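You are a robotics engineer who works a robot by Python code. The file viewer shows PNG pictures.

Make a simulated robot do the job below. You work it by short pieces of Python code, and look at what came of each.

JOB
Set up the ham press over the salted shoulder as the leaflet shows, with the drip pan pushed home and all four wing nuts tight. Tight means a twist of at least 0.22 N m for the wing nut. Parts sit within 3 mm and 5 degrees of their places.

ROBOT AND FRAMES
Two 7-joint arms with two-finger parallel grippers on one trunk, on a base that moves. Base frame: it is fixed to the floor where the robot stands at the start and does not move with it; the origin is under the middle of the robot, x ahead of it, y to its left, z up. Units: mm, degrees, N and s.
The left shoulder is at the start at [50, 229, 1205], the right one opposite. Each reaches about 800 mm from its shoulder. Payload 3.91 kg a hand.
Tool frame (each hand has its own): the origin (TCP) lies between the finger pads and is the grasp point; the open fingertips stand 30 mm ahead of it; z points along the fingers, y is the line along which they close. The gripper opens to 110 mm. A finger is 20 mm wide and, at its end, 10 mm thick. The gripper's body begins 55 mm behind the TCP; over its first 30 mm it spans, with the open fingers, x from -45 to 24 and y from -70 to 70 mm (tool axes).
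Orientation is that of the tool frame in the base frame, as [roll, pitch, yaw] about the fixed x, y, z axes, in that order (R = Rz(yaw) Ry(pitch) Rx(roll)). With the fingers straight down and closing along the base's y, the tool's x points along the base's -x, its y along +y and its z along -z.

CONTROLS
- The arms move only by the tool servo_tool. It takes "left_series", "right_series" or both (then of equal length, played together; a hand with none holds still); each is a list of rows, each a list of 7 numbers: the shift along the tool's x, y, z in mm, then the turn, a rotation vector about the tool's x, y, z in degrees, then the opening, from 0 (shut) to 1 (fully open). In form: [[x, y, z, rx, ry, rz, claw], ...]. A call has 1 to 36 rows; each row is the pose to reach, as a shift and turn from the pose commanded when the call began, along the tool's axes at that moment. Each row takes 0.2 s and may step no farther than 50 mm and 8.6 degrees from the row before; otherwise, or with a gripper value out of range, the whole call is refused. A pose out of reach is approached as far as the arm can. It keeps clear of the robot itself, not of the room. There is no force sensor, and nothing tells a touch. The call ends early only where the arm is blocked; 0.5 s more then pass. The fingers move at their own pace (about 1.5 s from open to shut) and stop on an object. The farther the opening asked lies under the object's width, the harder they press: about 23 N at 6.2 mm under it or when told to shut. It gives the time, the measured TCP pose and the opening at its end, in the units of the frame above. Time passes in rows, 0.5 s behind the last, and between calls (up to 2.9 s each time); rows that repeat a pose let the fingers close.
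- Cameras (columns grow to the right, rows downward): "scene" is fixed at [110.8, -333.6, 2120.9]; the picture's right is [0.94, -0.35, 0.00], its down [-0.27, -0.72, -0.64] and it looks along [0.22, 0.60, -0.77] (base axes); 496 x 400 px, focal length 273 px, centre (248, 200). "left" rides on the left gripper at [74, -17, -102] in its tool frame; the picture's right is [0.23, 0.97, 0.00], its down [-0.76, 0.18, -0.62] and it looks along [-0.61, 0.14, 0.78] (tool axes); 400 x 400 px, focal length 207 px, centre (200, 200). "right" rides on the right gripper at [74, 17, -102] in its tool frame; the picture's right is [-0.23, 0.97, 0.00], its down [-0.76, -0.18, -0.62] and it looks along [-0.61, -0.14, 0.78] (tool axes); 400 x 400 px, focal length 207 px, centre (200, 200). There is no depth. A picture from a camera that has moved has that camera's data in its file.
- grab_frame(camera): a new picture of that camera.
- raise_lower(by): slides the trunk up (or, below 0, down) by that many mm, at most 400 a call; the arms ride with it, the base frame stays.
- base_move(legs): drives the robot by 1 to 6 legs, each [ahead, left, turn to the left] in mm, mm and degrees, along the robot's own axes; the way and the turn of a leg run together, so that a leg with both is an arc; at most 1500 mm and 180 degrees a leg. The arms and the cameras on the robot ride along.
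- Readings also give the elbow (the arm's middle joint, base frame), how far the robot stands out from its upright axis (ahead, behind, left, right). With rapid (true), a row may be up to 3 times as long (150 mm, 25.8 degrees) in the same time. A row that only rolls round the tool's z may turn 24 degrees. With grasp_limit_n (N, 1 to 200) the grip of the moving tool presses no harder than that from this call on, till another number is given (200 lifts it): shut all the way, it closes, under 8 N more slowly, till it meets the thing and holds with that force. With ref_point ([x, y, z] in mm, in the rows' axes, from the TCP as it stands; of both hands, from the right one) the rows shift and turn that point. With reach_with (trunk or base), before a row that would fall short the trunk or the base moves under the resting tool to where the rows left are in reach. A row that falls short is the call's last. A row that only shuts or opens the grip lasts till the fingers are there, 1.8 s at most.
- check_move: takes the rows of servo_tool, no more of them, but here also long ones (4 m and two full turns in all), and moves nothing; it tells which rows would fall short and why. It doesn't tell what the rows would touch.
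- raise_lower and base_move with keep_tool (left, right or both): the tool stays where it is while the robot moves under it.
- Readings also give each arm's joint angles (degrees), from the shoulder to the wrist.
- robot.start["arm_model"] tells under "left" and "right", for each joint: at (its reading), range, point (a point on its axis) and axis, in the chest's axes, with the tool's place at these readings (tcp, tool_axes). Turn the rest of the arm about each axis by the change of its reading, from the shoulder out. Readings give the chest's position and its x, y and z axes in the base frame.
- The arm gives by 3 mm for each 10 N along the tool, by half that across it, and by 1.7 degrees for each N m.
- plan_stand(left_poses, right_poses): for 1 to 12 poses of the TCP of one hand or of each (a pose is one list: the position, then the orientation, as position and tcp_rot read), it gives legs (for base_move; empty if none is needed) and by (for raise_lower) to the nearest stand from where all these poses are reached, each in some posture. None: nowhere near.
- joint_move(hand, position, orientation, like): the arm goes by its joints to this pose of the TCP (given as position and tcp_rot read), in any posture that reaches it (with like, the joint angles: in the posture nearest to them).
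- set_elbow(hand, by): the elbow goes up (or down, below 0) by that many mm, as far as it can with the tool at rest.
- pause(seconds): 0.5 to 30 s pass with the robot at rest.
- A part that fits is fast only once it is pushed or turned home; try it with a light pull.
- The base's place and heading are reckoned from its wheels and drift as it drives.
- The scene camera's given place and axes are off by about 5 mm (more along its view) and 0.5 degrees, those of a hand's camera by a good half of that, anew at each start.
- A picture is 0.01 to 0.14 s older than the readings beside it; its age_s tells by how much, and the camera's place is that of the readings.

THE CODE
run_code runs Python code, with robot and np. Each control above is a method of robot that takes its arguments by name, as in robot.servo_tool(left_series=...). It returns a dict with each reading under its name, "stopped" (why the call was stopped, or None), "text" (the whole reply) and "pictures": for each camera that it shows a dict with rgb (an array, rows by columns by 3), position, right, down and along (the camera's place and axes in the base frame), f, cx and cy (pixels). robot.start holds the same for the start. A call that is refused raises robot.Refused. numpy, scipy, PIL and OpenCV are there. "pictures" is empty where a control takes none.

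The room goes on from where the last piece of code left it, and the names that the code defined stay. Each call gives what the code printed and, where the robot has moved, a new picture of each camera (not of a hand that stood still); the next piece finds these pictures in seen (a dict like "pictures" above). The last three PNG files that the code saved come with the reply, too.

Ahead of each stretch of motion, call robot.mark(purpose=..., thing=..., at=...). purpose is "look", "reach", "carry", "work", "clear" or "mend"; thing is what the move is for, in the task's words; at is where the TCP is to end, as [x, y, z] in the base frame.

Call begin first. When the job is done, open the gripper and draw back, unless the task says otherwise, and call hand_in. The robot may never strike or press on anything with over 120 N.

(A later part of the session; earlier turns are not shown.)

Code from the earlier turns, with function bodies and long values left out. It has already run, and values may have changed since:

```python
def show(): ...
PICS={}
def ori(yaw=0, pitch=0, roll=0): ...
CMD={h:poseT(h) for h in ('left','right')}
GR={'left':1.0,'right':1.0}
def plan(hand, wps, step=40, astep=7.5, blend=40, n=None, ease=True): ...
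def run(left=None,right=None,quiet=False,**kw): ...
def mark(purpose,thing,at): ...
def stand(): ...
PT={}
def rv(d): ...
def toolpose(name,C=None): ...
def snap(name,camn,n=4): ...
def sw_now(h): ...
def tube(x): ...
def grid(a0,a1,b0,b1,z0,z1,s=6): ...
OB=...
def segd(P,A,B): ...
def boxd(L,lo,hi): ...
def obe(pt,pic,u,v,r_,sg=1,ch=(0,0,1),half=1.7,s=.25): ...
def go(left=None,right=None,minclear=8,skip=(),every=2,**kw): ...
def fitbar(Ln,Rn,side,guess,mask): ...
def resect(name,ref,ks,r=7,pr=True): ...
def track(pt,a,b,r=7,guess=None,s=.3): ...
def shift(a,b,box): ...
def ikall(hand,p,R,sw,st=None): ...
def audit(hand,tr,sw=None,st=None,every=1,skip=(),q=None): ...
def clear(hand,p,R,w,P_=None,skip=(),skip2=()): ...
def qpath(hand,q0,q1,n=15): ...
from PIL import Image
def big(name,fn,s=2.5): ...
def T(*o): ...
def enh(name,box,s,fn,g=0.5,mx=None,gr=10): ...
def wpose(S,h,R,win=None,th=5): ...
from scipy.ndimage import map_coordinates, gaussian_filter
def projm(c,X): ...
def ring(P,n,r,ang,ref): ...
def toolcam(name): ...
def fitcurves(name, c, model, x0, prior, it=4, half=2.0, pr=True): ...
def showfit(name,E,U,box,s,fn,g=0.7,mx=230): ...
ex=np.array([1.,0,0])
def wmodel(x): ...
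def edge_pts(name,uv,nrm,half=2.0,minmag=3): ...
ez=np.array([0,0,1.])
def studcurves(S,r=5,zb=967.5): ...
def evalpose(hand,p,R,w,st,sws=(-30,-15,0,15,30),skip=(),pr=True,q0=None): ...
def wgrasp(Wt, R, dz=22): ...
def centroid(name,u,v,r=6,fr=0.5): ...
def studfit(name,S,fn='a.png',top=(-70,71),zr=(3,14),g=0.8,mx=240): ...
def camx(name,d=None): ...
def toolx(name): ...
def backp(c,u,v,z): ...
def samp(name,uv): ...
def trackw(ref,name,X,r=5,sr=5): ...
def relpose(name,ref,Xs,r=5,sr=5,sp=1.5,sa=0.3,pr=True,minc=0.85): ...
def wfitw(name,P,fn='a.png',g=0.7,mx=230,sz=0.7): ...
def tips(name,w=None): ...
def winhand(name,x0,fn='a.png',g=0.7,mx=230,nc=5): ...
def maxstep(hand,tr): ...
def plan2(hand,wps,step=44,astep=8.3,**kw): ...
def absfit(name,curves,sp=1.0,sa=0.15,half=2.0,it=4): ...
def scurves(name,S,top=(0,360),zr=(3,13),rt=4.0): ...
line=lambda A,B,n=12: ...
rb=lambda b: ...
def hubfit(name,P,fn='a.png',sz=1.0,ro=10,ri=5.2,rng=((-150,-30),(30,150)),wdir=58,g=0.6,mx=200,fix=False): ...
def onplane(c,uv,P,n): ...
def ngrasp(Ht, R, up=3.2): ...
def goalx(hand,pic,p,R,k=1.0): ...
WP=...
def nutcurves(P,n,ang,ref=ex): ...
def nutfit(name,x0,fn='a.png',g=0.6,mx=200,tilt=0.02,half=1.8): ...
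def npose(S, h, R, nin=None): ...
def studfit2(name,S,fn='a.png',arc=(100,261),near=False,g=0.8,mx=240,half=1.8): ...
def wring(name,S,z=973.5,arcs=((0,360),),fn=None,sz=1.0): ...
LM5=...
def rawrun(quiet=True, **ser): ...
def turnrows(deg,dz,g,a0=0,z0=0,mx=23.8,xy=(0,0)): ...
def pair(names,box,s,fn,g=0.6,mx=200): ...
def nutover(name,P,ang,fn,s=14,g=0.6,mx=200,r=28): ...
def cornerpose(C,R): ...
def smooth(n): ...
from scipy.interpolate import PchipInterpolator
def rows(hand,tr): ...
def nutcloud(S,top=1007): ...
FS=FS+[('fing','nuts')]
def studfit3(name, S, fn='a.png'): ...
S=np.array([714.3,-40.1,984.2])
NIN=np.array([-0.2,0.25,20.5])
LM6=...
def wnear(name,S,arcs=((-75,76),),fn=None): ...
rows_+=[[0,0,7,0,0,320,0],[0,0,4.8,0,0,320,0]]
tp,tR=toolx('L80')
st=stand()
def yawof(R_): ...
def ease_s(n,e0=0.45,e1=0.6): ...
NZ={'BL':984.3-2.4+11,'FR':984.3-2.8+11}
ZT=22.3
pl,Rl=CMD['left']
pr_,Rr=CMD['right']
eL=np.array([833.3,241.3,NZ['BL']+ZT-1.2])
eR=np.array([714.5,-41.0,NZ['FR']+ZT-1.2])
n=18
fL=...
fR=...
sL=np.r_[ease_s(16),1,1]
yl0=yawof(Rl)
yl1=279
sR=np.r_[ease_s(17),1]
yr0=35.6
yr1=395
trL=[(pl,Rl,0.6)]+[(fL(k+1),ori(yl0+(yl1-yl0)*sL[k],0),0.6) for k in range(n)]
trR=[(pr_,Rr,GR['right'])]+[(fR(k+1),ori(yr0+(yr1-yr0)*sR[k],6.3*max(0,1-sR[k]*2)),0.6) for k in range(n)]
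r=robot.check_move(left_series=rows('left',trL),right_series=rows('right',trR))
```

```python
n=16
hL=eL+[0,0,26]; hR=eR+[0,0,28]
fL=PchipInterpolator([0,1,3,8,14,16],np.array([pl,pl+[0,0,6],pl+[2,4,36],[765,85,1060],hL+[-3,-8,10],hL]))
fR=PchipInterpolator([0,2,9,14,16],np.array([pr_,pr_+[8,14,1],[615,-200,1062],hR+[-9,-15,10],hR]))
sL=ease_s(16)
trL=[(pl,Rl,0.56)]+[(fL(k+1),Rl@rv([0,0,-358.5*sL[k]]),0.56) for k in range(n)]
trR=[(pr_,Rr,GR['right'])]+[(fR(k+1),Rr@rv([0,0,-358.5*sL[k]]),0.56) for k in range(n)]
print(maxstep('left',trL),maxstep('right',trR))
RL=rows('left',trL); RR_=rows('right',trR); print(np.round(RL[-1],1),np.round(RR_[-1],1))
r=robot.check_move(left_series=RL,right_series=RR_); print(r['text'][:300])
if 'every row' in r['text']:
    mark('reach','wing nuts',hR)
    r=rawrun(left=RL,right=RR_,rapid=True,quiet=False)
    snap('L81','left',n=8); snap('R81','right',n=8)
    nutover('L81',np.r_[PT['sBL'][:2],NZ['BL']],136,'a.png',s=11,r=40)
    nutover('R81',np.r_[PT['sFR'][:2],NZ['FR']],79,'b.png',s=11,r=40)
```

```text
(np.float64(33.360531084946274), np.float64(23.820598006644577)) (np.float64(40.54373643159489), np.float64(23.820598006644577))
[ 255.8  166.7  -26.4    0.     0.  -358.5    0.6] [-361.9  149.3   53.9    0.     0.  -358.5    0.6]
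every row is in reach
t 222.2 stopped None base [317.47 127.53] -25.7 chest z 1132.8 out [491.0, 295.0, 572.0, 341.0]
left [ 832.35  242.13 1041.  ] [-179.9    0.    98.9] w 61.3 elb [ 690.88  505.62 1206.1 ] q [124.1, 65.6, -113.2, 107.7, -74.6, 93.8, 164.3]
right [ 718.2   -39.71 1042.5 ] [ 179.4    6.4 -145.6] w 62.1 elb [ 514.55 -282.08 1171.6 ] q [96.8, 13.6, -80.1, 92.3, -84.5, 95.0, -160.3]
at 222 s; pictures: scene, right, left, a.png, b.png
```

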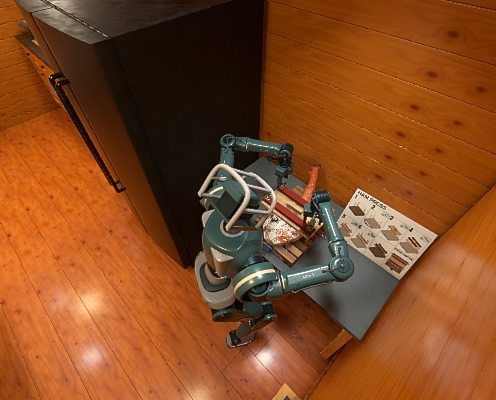

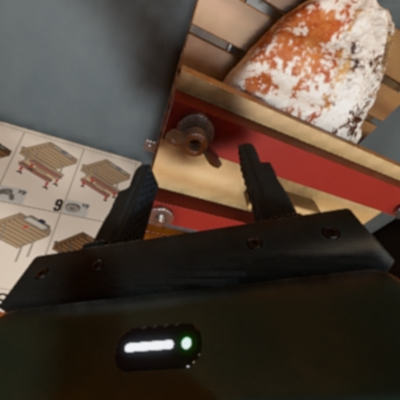

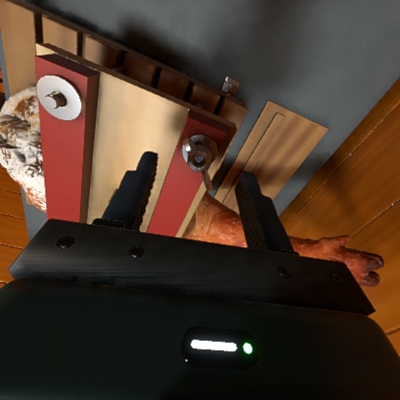

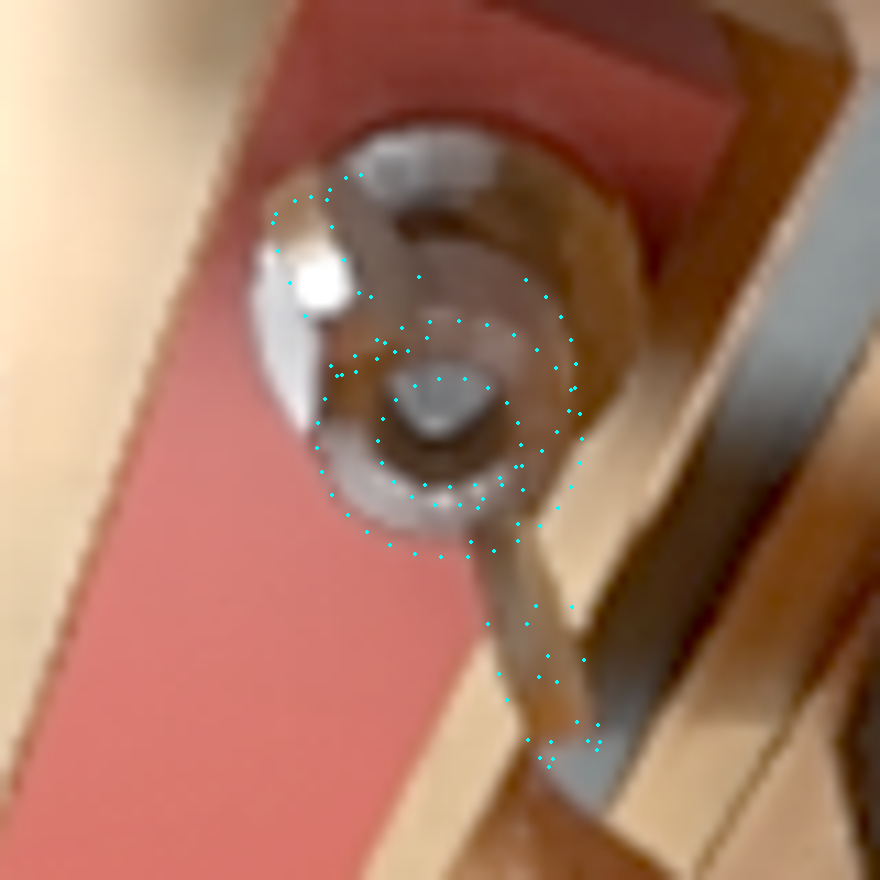

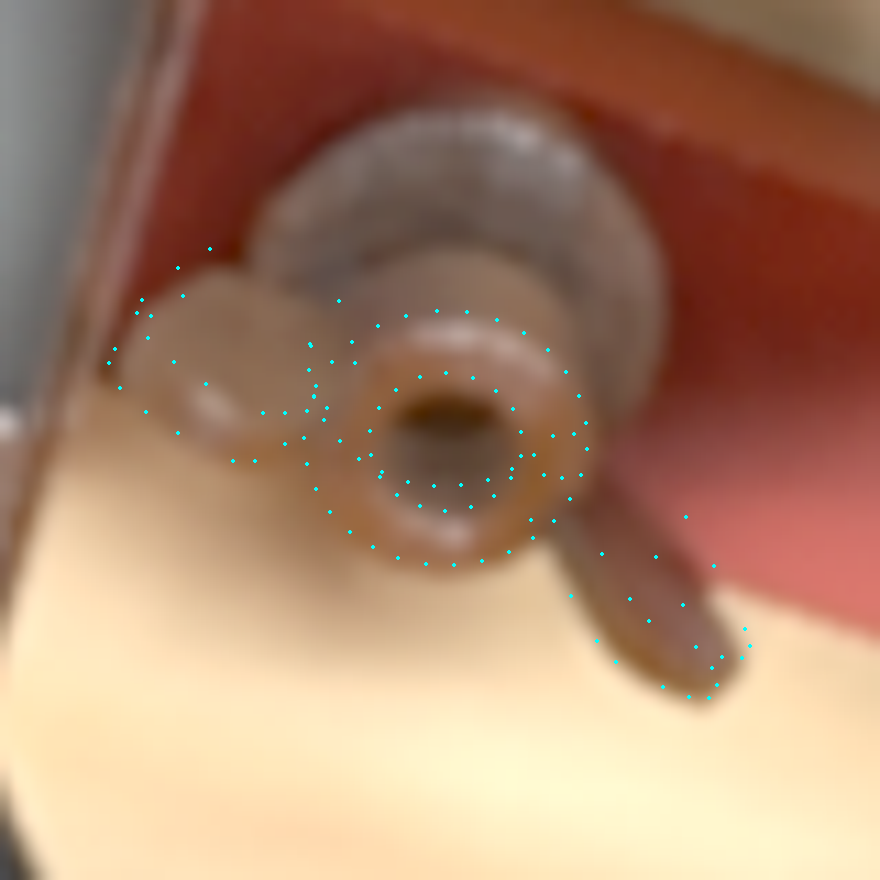

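```python
HB=hubfit('L81',np.array([834.3,242.3,NZ['BL']-1]),wdir=136,fix=True,ri=5.4,sz=.1,fn=None)[:3]
HF=hubfit('R81',np.array([715.3,-40.8,NZ['FR']]),wdir=79,fix=True,ri=5.4,sz=.1,fn=None)[:3]
YL=yawof(CMD['left'][1])%360; YR=yawof(CMD['right'][1])%360; print(YL,YR)
pcL,RcL=goalx('left','L81',HB+[0,0,ZT],ori(YL,0),k=0.8)
pcR,RcR=goalx('right','R81',HF+[0,0,ZT],ori(YR+1.5,0),k=0.6)
RcL=ori(YL,0); RcR=ori(YR+1.5,0)
trL=plan('left',[(pcL,RcL,0.45)],n=3)+[(pcL,RcL,0.)]
trR=plan('right',[(pcR,RcR,0.45)],n=3)+[(pcR,RcR,0.)]
print(len(trL),len(trR),maxstep('right',trR))
mark('reach','wing nuts',pcR)
r=run(left=trL,right=trR)
snap('L82','left',n=8); snap('R82','right',n=8)
pair(['L82','R82'],(160,130,235,225),8,'a.png')
```

```text
fit [833.77 241.28 991.91  10.08   5.42] sd [0.08 0.09 0.1  0.07 0.04] rms 0.38 n 50 / 56
fit [715.64 -40.38 992.51  10.09   5.28] sd [0.08 0.08 0.1  0.06 0.06] rms 0.21 n 53 / 56
278.5702688034861 34.090934106380246
4 4 (np.float64(9.19031894205433), np.float64(2.158995847949342))
t 224.0 stopped None base [317.51 127.62] -25.7 chest z 1130.8 out [491.0, 295.0, 574.0, 324.0]
left [ 834.01  240.94 1014.4 ] [180.    0.   98.7] w 18.6 elb [ 692.21  507.32 1198.  ] q [121.2, 66.2, -114.1, 109.1, -77.1, 90.7, 164.6]
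right [ 714.08  -40.8  1014.  ] [ 180.     0.  -144.4] w 18.6 elb [ 521.71 -270.72 1162.8 ] q [95.5, 10.8, -83.6, 89.6, -84.6, 97.6, -161.7]
left err [0.24 0.35 0.76] [0.0, -0.0, 0.13]
right err [ 0.35 -0.17 -0.04] [0.0, 0.0, 0.01]
at 224 s; pictures: scene, right, left, a.png
```

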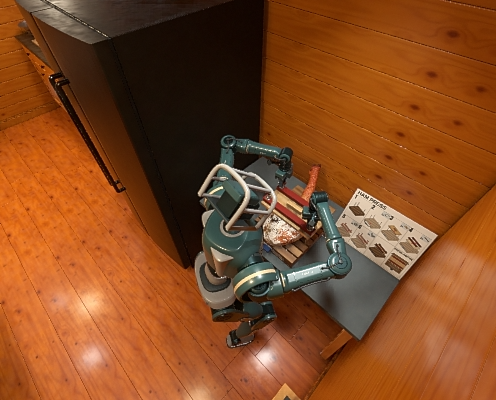

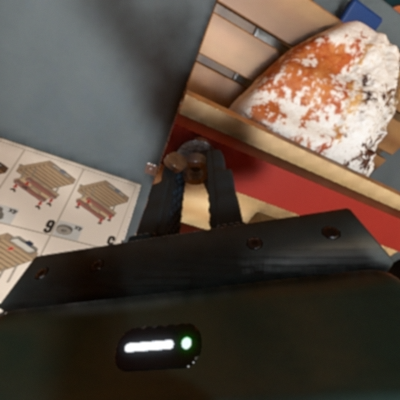

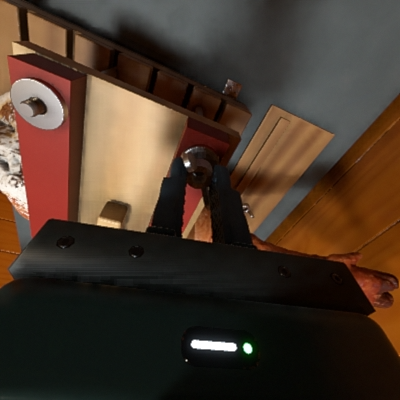

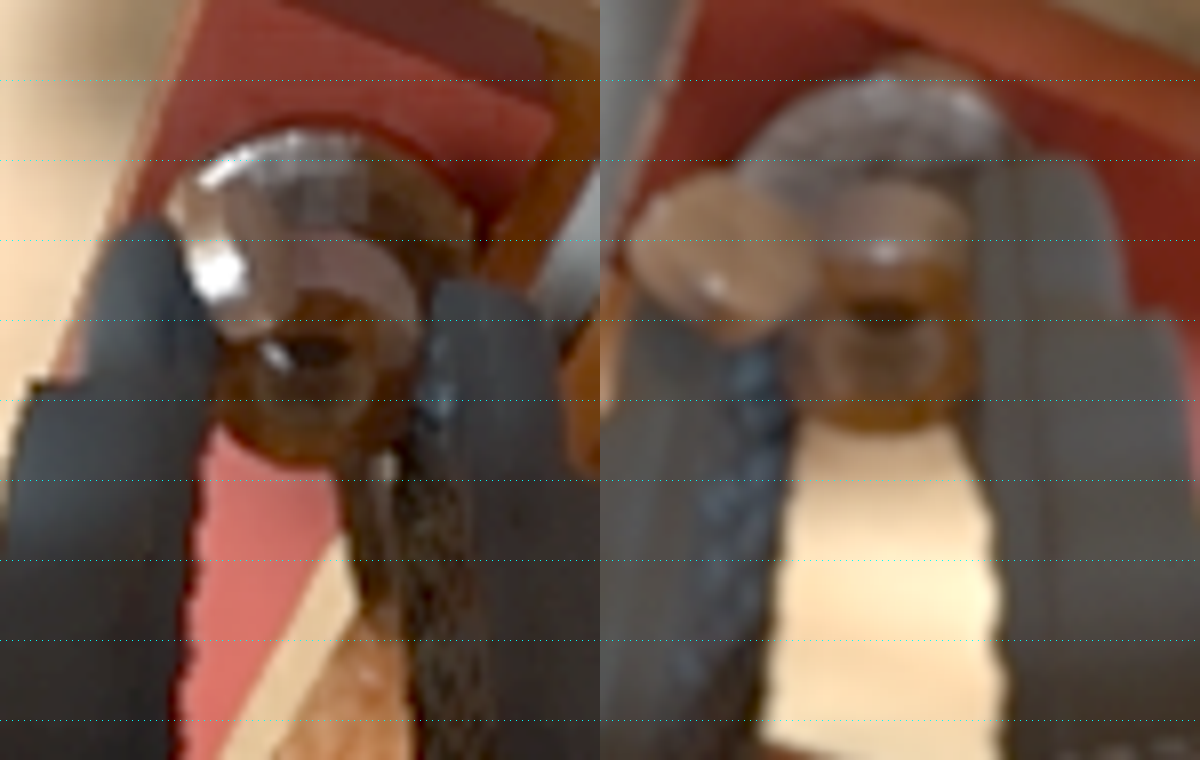

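```python
def hubin(name,z0=22.3,pr=False,guess=(0,0.3)):
    c=toolcam(name)
    def m(x):
        P=np.r_[x[:2],z0]; n=-ez
        return [ring(P,n,5.4,np.arange(0,360,15.),ex),ring(P,n,10,np.arange(150,211,8.),ex),ring(P-n*11,n,10,np.arange(-25,26,8.),ex)]
    x,E,U=fitcurves(name,c,m,list(guess),[(0,guess[0],2),(1,guess[1],1)],half=2.0,pr=pr)
    return x
def phifit(name,P,rng=np.arange(-60,61,1.)):
    # wing angle from the edge strength along the wings' outlines
    c=toolcam(name); im=samp(name,np.array([[0.,0.]])); im=PICS[name]['lin']
    gx=np.gradient(im,axis=1); gy=np.gradient(im,axis=0); best=[]
    t=np.linspace(0,1,40); prof=np.c_[np.interp(t*9,np.arange(10),WP[1:11,0]),np.interp(t*9,np.arange(10),WP[1:11,1])]
    for a in rng:
        e=np.array([np.cos(np.radians(a)),-np.sin(np.radians(a)),0]); s_=np.cross(-ez,e); sc=0
        for tt in (2,-2):
            X=P+ez*11+np.outer(prof[:,0],e)-np.outer(prof[:,1],ez)+s_*tt
            U=projm(c,X); d=np.gradient(U,axis=0); d/=np.linalg.norm(d,axis=1)[:,None]+1e-9
            g=np.stack([map_coordinates(gx[...,k],[U[:,1]-.5,U[:,0]-.5],order=1)*d[:,1]-map_coordinates(gy[...,k],[U[:,1]-.5,U[:,0]-.5],order=1)*d[:,0] for k in range(3)],1)
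            sc+=np.sqrt(np.linalg.norm(g,axis=1)).mean()
        best.append(sc)
    return rng[int(np.argmax(best))]
def inhand(names,z0=22.3,fn='a.png',phis=None):
    from PIL import ImageDraw
    ims=[];out=[]
    for i,nm in enumerate(names):
        x=hubin(nm,z0); P=np.r_[x,z0]; ph=phifit(nm,P) if phis is None else phis[i]
        U=projm(toolcam(nm),np.vstack(nutcurves(P,-ez,ph)))
        showfit(nm,np.zeros((0,2)),U,(160,130,235,225),8,'_t.png',0.6,200); ims.append(np.array(Image.open('_t.png').convert('RGB')))
        print(nm,'hub xy',x.round(2),'phi',ph,'w',PICS[nm]['w'],'tcp',toolpose(nm)[0].round(1)); out.append((x,ph))
    import os; os.remove('_t.png')
    Image.fromarray(np.hstack(ims)).save(fn); return out
inhand(['L82','R82'],fn='b.png')
TURN={'BL':325.,'FR':320.}
mark('work','wing nuts',CMD['left'][0]-[0,0,1.35])
rw=turnrows(324,1.35,0.)
r=rawrun(left=rw,right=rw,quiet=False); TURN['BL']+=324; TURN['FR']+=324
snap('L83','left',n=6); snap('R83','right',n=6)
inhand(['L83','R83'])
```

```text
L82 hub xy [0.36 0.28] phi 35.0 w 18.6 tcp [ 834.5  241.2 1014.7]
R82 hub xy [-1.24 -0.24] phi 37.0 w 18.6 tcp [ 714.7  -40.3 1014. ]
t 227.5 stopped None base [317.47 127.53] -25.7 chest z 1128.6 out [489.0, 295.0, 573.0, 322.0]
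left [ 835.71  240.82 1014.3 ] [179.9  -0.2 134.3] w 18.5 elb [ 697.08  507.41 1176.8 ] q [112.4, 67.3, -103.3, 108.9, -79.6, 94.5, -159.0]
right [ 714.76  -41.22 1013.1 ] [-179.9   -0.2 -108.6] w 18.7 elb [ 512.89 -258.24 1234.6 ] q [110.7, 10.0, -102.0, 89.6, -69.5, 82.6, 159.0]
L83 hub xy [0.52 0.14] phi 33.0 w 18.5 tcp [ 835.6  241.2 1014. ]
R83 hub xy [-1.24 -0.28] phi 36.0 w 18.7 tcp [ 714.2  -41.7 1012.7]
at 227 s; pictures: scene, right, left, b.png, a.png
```

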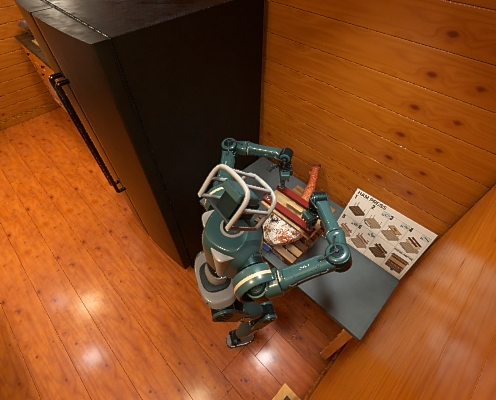

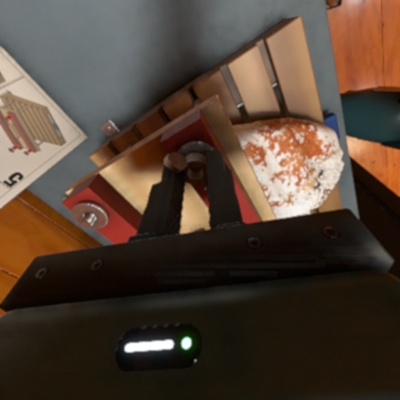

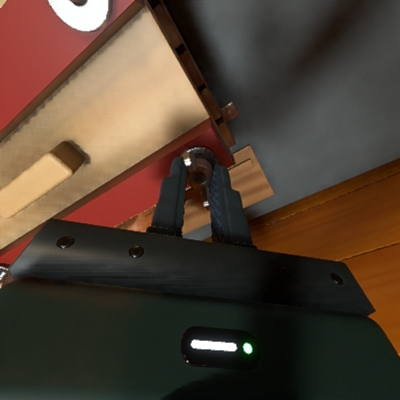

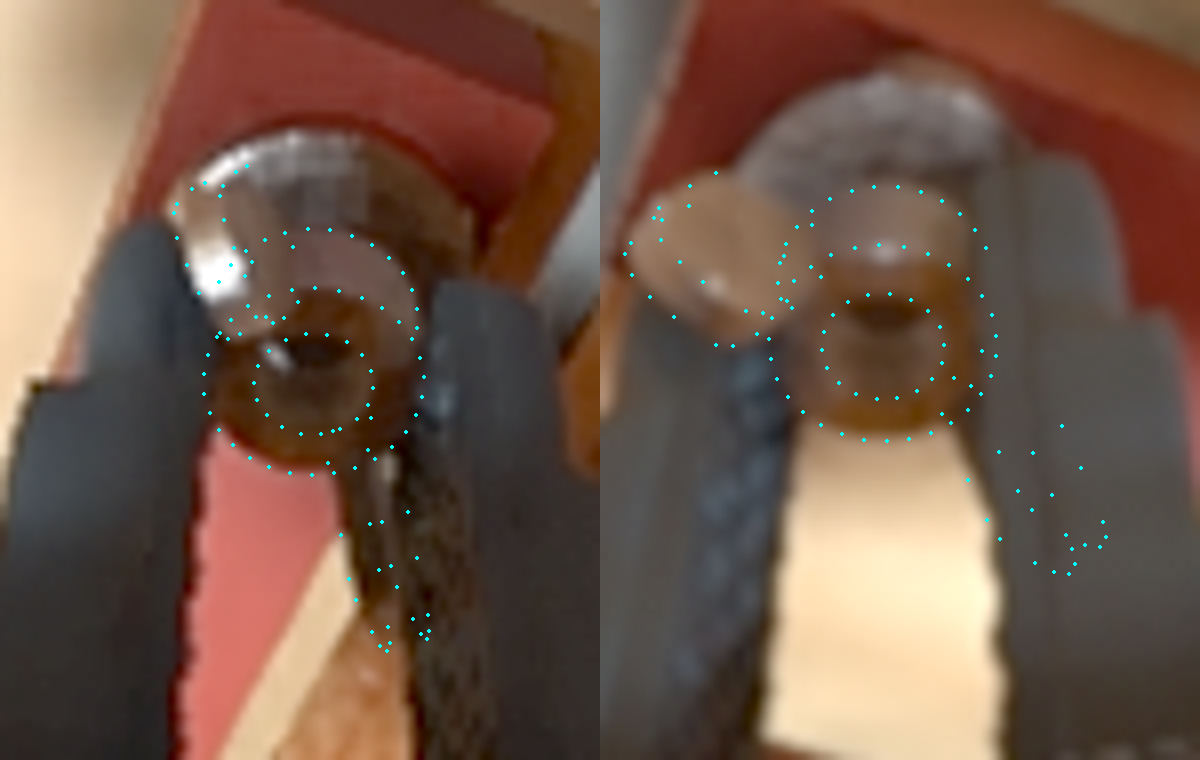

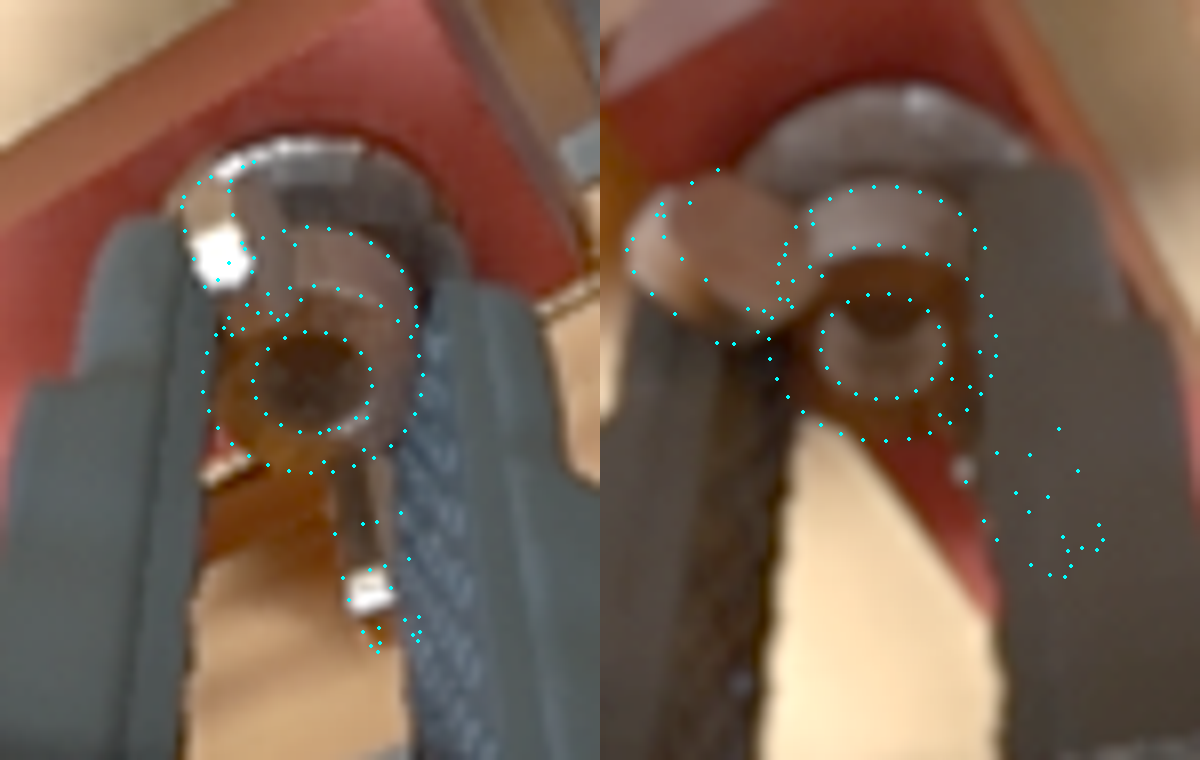

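```python
GO=0.53
def cyc(B,S,dz0=0.,xy=(0,0),nb=None,ns=None):
    # open, wind back B (ccw), shut, turn S (cw); rows in the tool frame of the call's start
    def seg(deg,n):
        n=n or max(2,int(np.ceil(abs(deg)/23.8+0.45)))
        w=np.ones(n); e=np.clip((abs(deg)/23.8-(n-2))/2,0.6,1) if n>2 else 1; w[0]=w[-1]=e
        s=np.cumsum(w)/w.sum(); assert np.diff(np.r_[0,s]).max()*abs(deg)<23.99; return s
    rows_=[[0,0,0,0,0,0,GO]]
    rows_+=[[xy[0]*k,xy[1]*k,dz0*k,0,0,-B*k,GO] for k in seg(B,nb)]
    rows_+=[[xy[0],xy[1],dz0,0,0,-B,0.]]
    rows_+=[[xy[0],xy[1],dz0+S/240*k,0,0,-B+S*k,0.] for k in seg(S,ns)]
    return rows_
def nrows(deg): return max(2,int(np.ceil(abs(deg)/23.8+0.45)))
NPIC=[84]
def both(BL_,SL,BR_,SR,dzL=0,dzR=0,keys=('BL','FR'),xyL=(0,0),xyR=(0,0),**kw):
    nb=nrows(max(BL_,BR_)); ns=nrows(max(SL,SR))
    mark('work','wing nuts',CMD['left'][0]-[0,0,SL/240])
    r=rawrun(left=cyc(BL_,SL,dzL,xyL,nb,ns),right=cyc(BR_,SR,dzR,xyR,nb,ns),**kw)
    TURN[keys[0]]+=SL; TURN[keys[1]]+=SR
    k=NPIC[0]; NPIC[0]+=1; snap('L%d'%k,'left',n=6); snap('R%d'%k,'right',n=6)
    print('t',r.get('clock'),'q7',r['left_joint angles'][6],r['right_joint angles'][6],TURN)
    return inhand(['L%d'%k,'R%d'%k],fn='p%d.png'%k),r
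o,r=both(242,242,245,245,dzR=-0.8)
if not r['stopped'] and all(-40<x[1]<-15 for x in o):
    o,r=both(324,324,324,324)
```

```text
t 234.3 q7 -158.6 158.7 {'BL': 891.0, 'FR': 889.0}
L84 hub xy [-0.44  0.38] phi -22.0 w 18.0 tcp [ 834.5  241.6 1011.7]
R84 hub xy [-0.68 -0.17] phi -25.0 w 18.0 tcp [ 714.2  -40.1 1012.4]
t 243.0 q7 -158.9 159.3 {'BL': 1215.0, 'FR': 1213.0}
L85 hub xy [0.45 0.16] phi 23.0 w 18.0 tcp [ 834.8  240.2 1010.8]
R85 hub xy [-0.8  -0.11] phi 21.0 w 18.0 tcp [ 714.9  -40.2 1011. ]
at 243 s; pictures: scene, p84.png, p85.png
```

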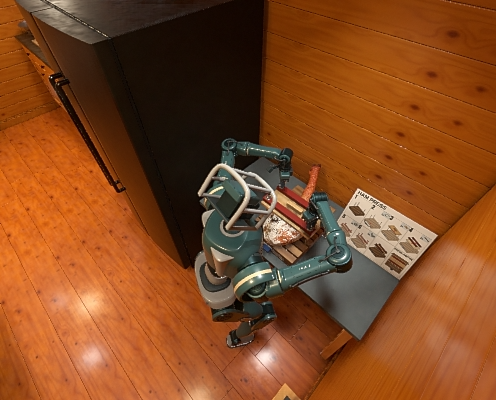

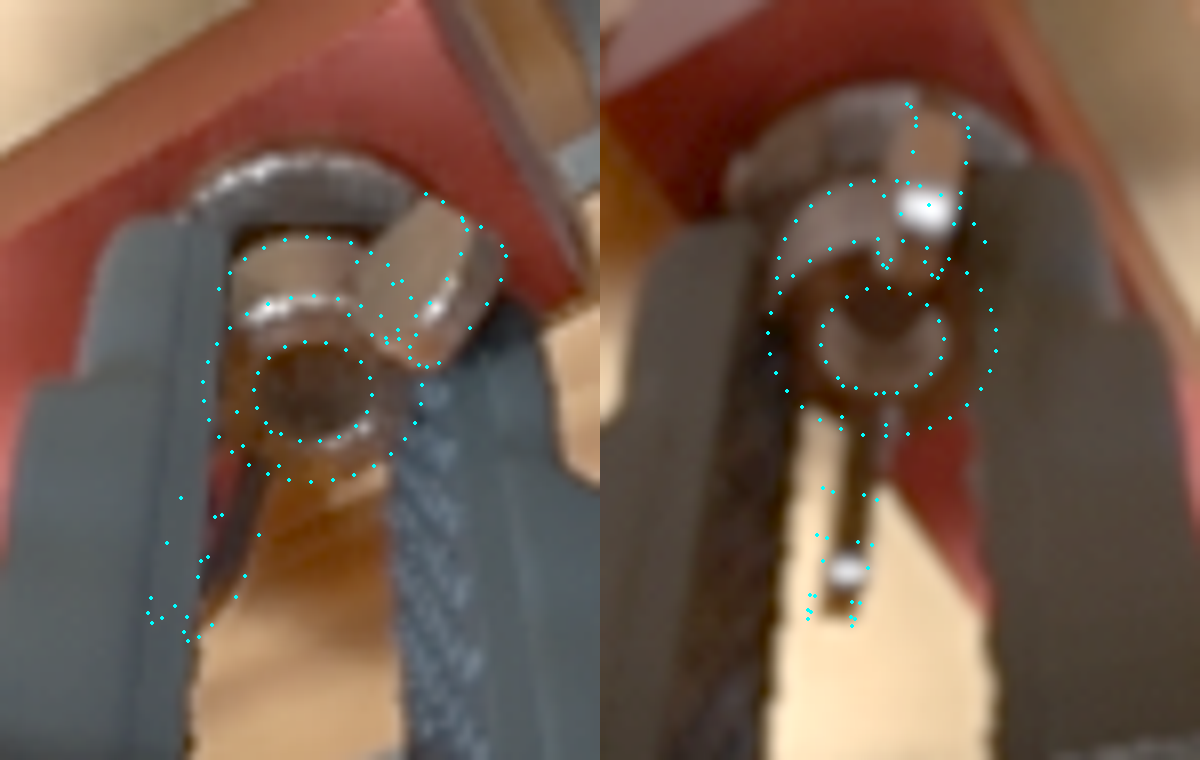

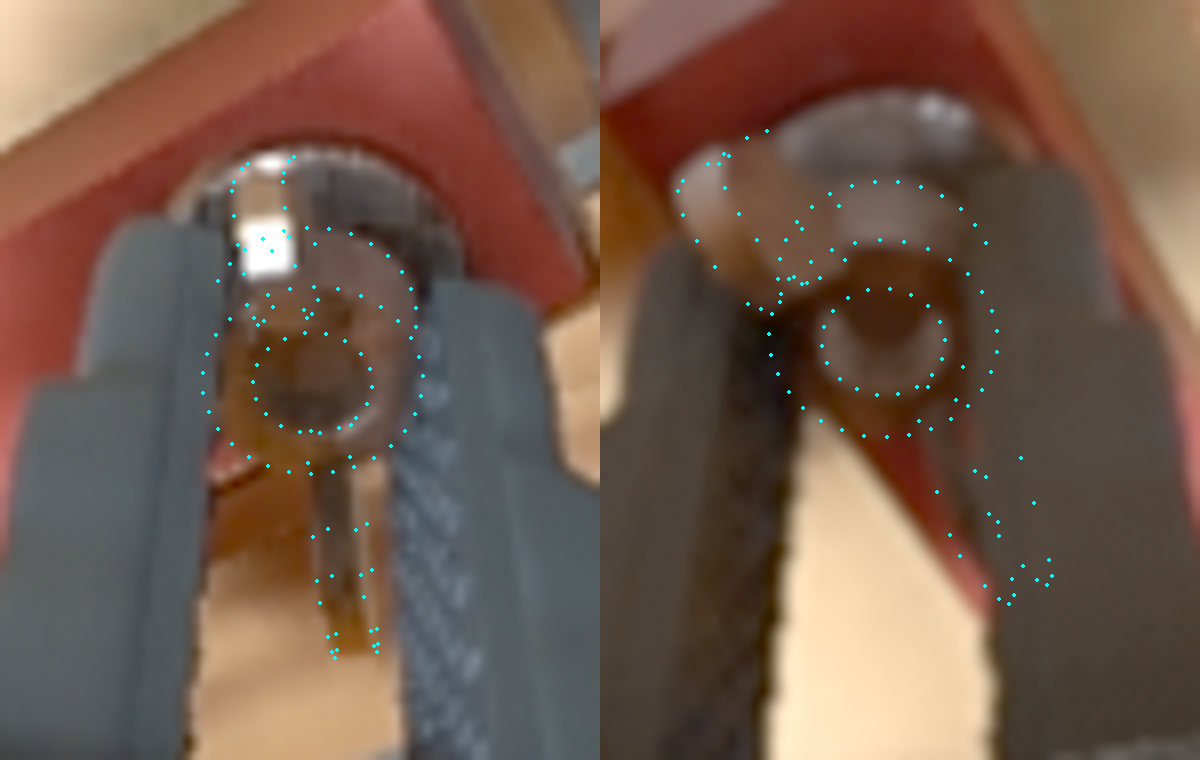

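```python
def studdepth(name,d0,z0=22.3,fn=None,half=1.6):
    c=toolcam(name); xy=hubin(name,z0); P=np.r_[xy,z0]
    ref=np.array(c['position'])-P; ref[2]=0; ref/=np.linalg.norm(ref)
    x,E,U=fitcurves(name,c,lambda x:[ring(P+[0,0,x[0]],-ez,4,np.arange(140,221,8.),ref)],[d0],[],half=half,pr=False)
    if fn: showfit(name,E,np.vstack([U,projm(c,ring(P,-ez,5.4,np.arange(0,360,15.),ref))]),(182,160,214,192),20,fn,0.6,110)
    return round(float(x[0]),2)
for nm,d0 in (('R81',8),('R82',8),('R83',7),('R84',6),('R85',5),('L82',8.5),('L83',7.5),('L84',6),('L85',5)):
    if nm!='R81': print(nm,studdepth(nm,d0,fn=nm+'.png' if nm in('R83','R85','L85') else None))
relpose('L85','L72',LM5); relpose('L83','L72',LM5)
print(toolx('L72')[0],toolx('L83')[0],toolx('L85')[0])
```

```text
R82 8.54
R83 7.31
R84 6.43
R85 5.15
L82 9.12
L83 7.14
L84 5.89
L85 4.95
L85 corr [ 0.36  1.12  0.55 -0.02  0.35  0.55] sd [0.17 0.22 0.25 0.11 0.08 0.08]
   res [(np.float64(0.99), [0.2, -0.1]), (np.float64(1.0), [-0.0, -0.0]), (np.float64(0.99), [-0.1, 0.2]), (np.float64(0.99), [0.1, -0.1]), (np.float64(1.0), [0.0, -0.1]), (np.float64(0.98), [-0.2, 0.1]), (np.float64(0.99), [0.0, 0.0])]
L83 corr [-0.8   0.45  0.24  0.03  0.24 -0.15] sd [0.19 0.27 0.27 0.11 0.08 0.08]
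   res [(np.float64(0.89), [0.3, 0.1]), (np.float64(1.0), [0.0, 0.1]), (np.float64(0.94), [-0.6, -0.5]), (np.float64(0.99), [0.0, -0.1]), (np.float64(0.99), [-0.0, 0.1]), (np.float64(0.99), [0.0, -0.0]), (np.float64(0.99), [-0.0, -0.0])]
[ 834.5   241.99 1012.59] [ 834.85  241.67 1014.25] [ 835.12  241.34 1011.34]
at 243 s; pictures: R83.png, R85.png, L85.png
```

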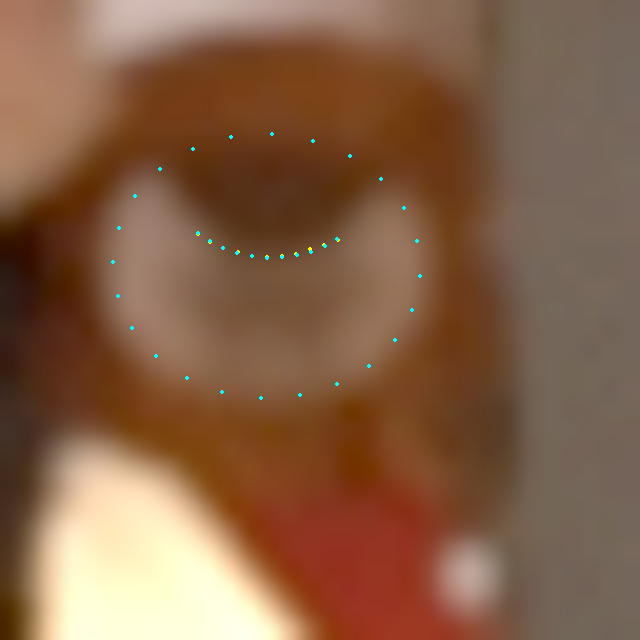

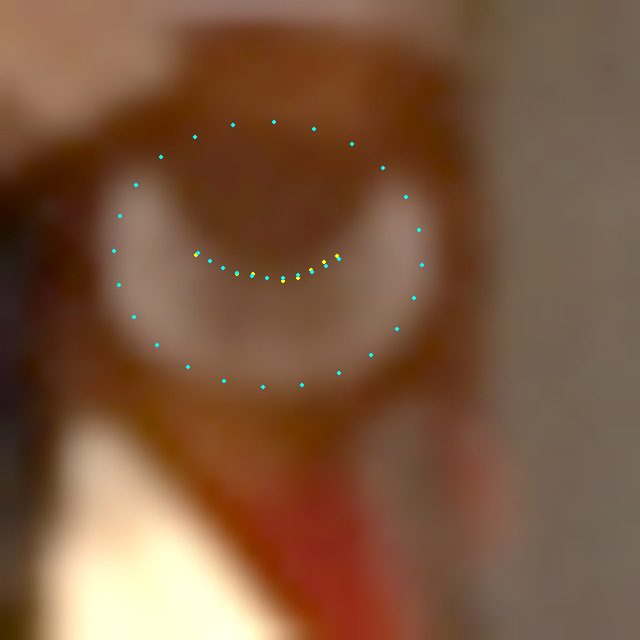

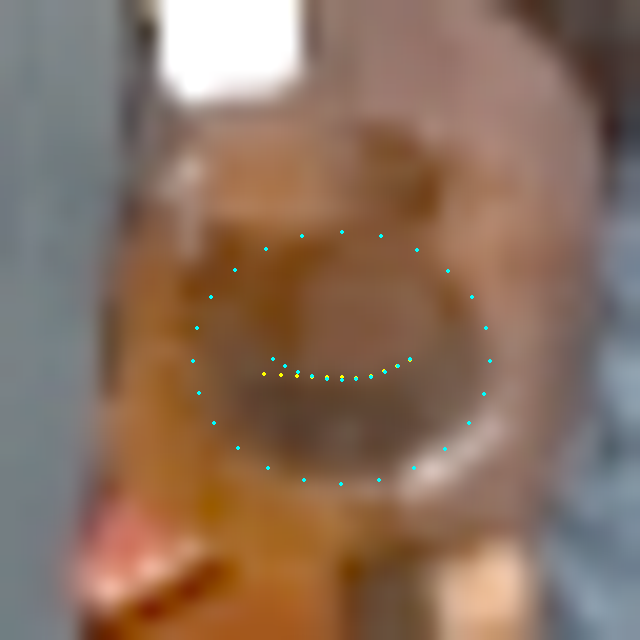

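```python
def nextB(phi,target=-34):  # back stroke that leaves the wings near `target`, or a full one if they allow it
    return 324 if phi+36<=30 else 180+(phi-target)
ph=[o[0][1],o[1][1]]
for i in range(3):
    B=[nextB(x) for x in ph]
    o,r=both(B[0],B[0],B[1],B[1],dzR=-0.3 if i==0 else 0)
    ph=[o[0][1],o[1][1]]; k=NPIC[0]-1
    dd=[5.05-(TURN[q]-1214)/240 for q in ('BL','FR')]
    print(B,ph,'depth pred',np.round(dd,2),'seen',studdepth('L%d'%k,dd[0]),studdepth('R%d'%k,dd[1]))
    if r['stopped'] or max(PICS['L%d'%k]['w'],PICS['R%d'%k]['w'])>19.5: break
```

```text
t 249.9 q7 -158.8 159.4 {'BL': np.float64(1452.0), 'FR': np.float64(1448.0)}
L86 hub xy [-0.95  0.3 ] phi -23.0 w 18.0 tcp [ 833.2  242.4 1009.9]
R86 hub xy [-0.45 -0.2 ] phi -24.0 w 18.0 tcp [ 714.7  -40.4 1010.4]
[np.float64(237.0), np.float64(235.0)] [np.float64(-23.0), np.float64(-24.0)] depth pred [4.06 4.08] seen 4.23 4.24
t 258.5 q7 -159.0 159.4 {'BL': np.float64(1776.0), 'FR': np.float64(1772.0)}
L87 hub xy [0.92 0.18] phi 23.0 w 18.0 tcp [ 835.1  241.  1008.6]
R87 hub xy [-1.07 -0.15] phi 22.0 w 18.0 tcp [ 714.7  -40.4 1009.2]
[324, 324] [np.float64(23.0), np.float64(22.0)] depth pred [2.71 2.72] seen 2.64 2.99
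t 265.4 q7 -158.2 160.0 {'BL': np.float64(2013.0), 'FR': np.float64(2008.0)}
L88 hub xy [-0.81  1.13] phi -60.0 w 0.2 tcp [ 821.8  254.9 1008. ]
R88 hub xy [-0.56  1.2 ] phi 60.0 w 0.0 tcp [ 713.   -22.6 1010.8]
[np.float64(237.0), np.float64(236.0)] [np.float64(-60.0), np.float64(60.0)] depth pred [1.72 1.74] seen -0.87 1.74
at 265 s; pictures: scene, right, left, p86.png, p87.png, p88.png
```

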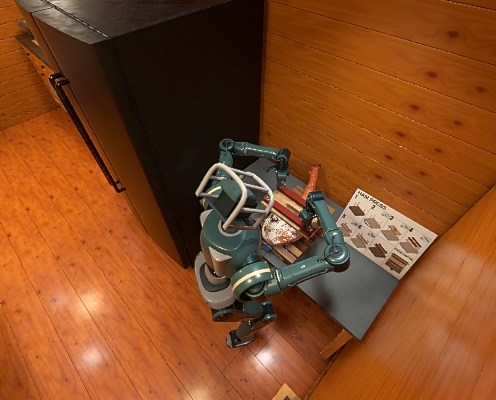

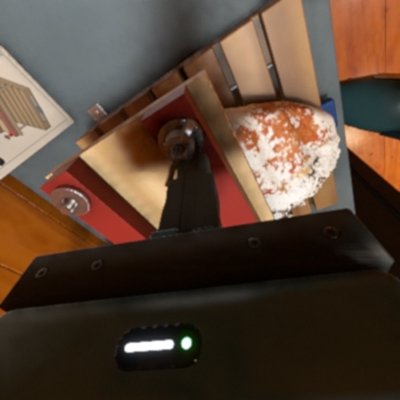

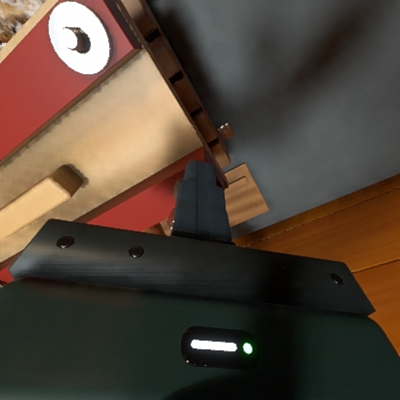

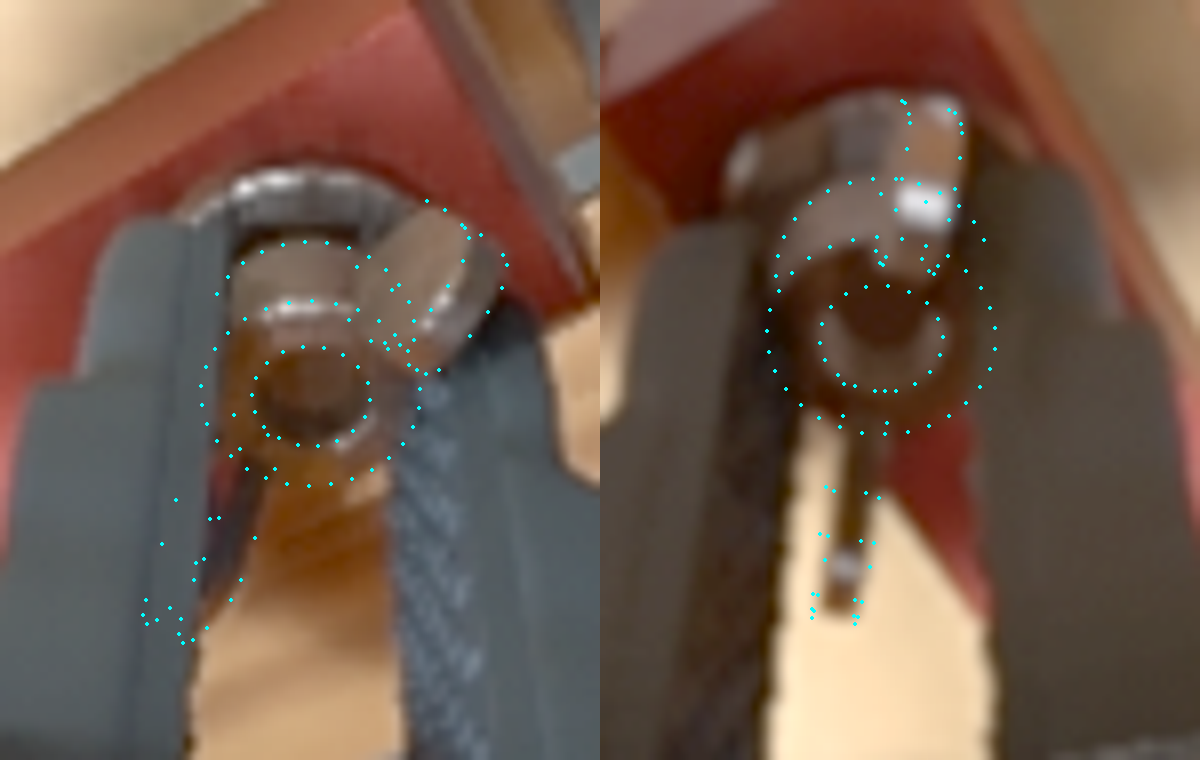

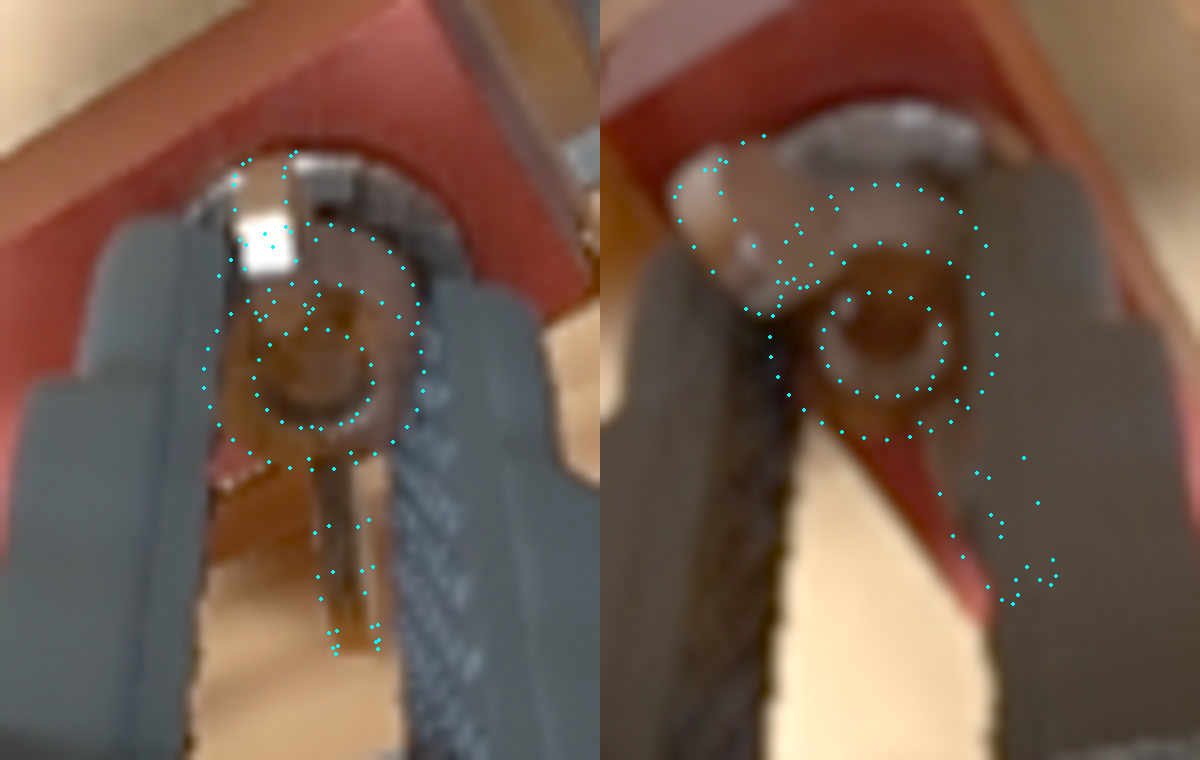

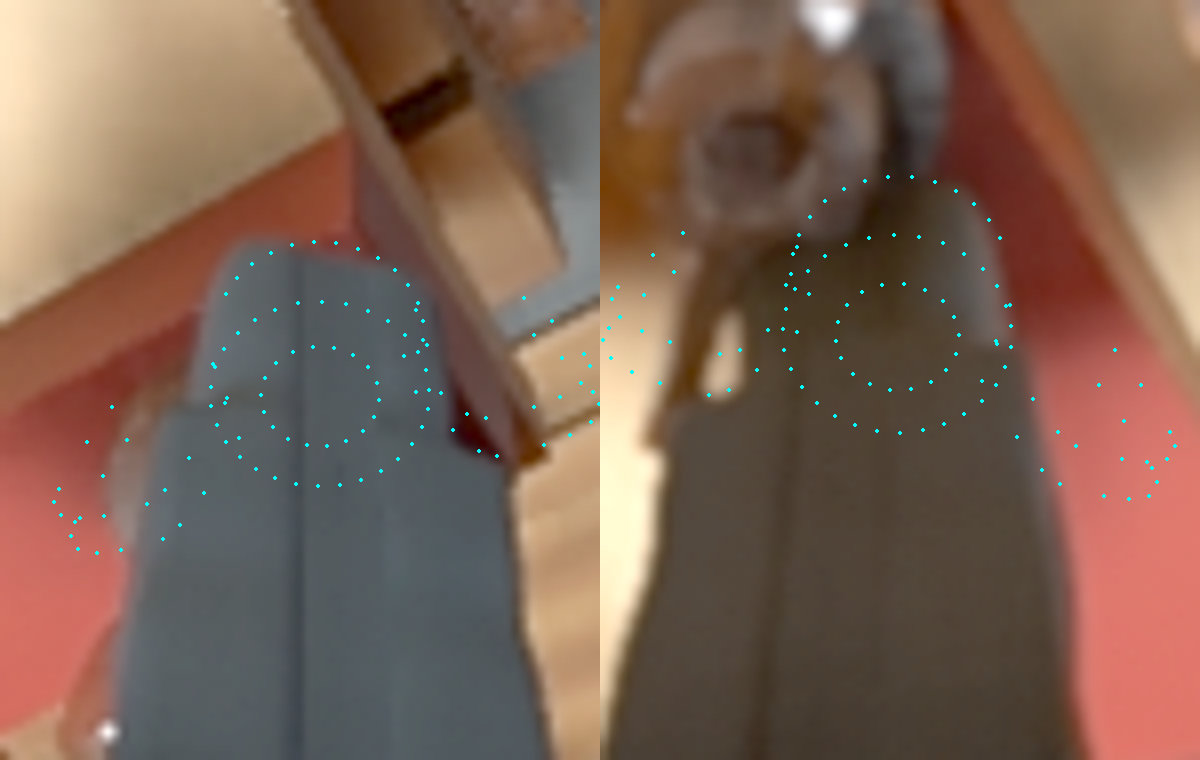

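```python
print(r['text']); show()
print(CMD['left'][0],CMD['right'][0])
big('L88','a.png'); big('R88','b.png')
```

```text
clock: 265.4
left_position: [642.2, 573.2, 1008.5]
left_tcp_rot: [-179.4, -2.6, 159.5]
left_grip_width: 0.2
left_joint angles: [109.5, 68.4, -101.3, 110.0, -79.5, 96.8, -158.2]
left_elbow: [417.7, 754.0, 1172.2]
right_position: [657.8, 275.2, 1010.9]
right_tcp_rot: [-179.7, 2.1, -83.3]
right_grip_width: 0.0
right_joint angles: [107.3, 10.1, -98.9, 90.1, -72.0, 82.2, 160.0]
right_elbow: [575.5, -22.8, 1221.9]
left joints allow a turn about the tool's z of: [10.0, -330.0]
right joints allow a turn about the tool's z of: [40.0, -330.0]
trunk travel left (down, up): [-349.0, 154.0]
robot x, y, heading: [235.9, 248.1, -1.2]
stands out: [480.0, 295.0, 579.0, 317.0]
chest position: [230.8, 251.0, 1132.2]
chest axes: [[0.9998, -0.0183, 0.0066], [0.0184, 0.9998, -0.0045], [-0.0065, 0.0046, 1.0]]
t 265.4 stopped None base [317.55 127.94] -25.7 chest z 1132.2 out [480.0, 295.0, 579.0, 317.0]
left [ 822.08  255.27 1008.5 ] [-179.4   -2.6  135. ] w 0.2 elb [ 692.77  512.89 1172.2 ] q [109.5, 68.4, -101.3, 110.0, -79.5, 96.8, -158.2]
right [ 712.7   -22.36 1010.9 ] [-179.7    2.1 -107.8] w 0.0 elb [ 514.23 -259.4  1221.9 ] q [107.3, 10.1, -98.9, 90.1, -72.0, 82.2, 160.0]
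[ 833.77  240.58 1006.6 ] [ 713.72  -40.63 1008.11]
at 265 s; pictures: a.png, b.png
```

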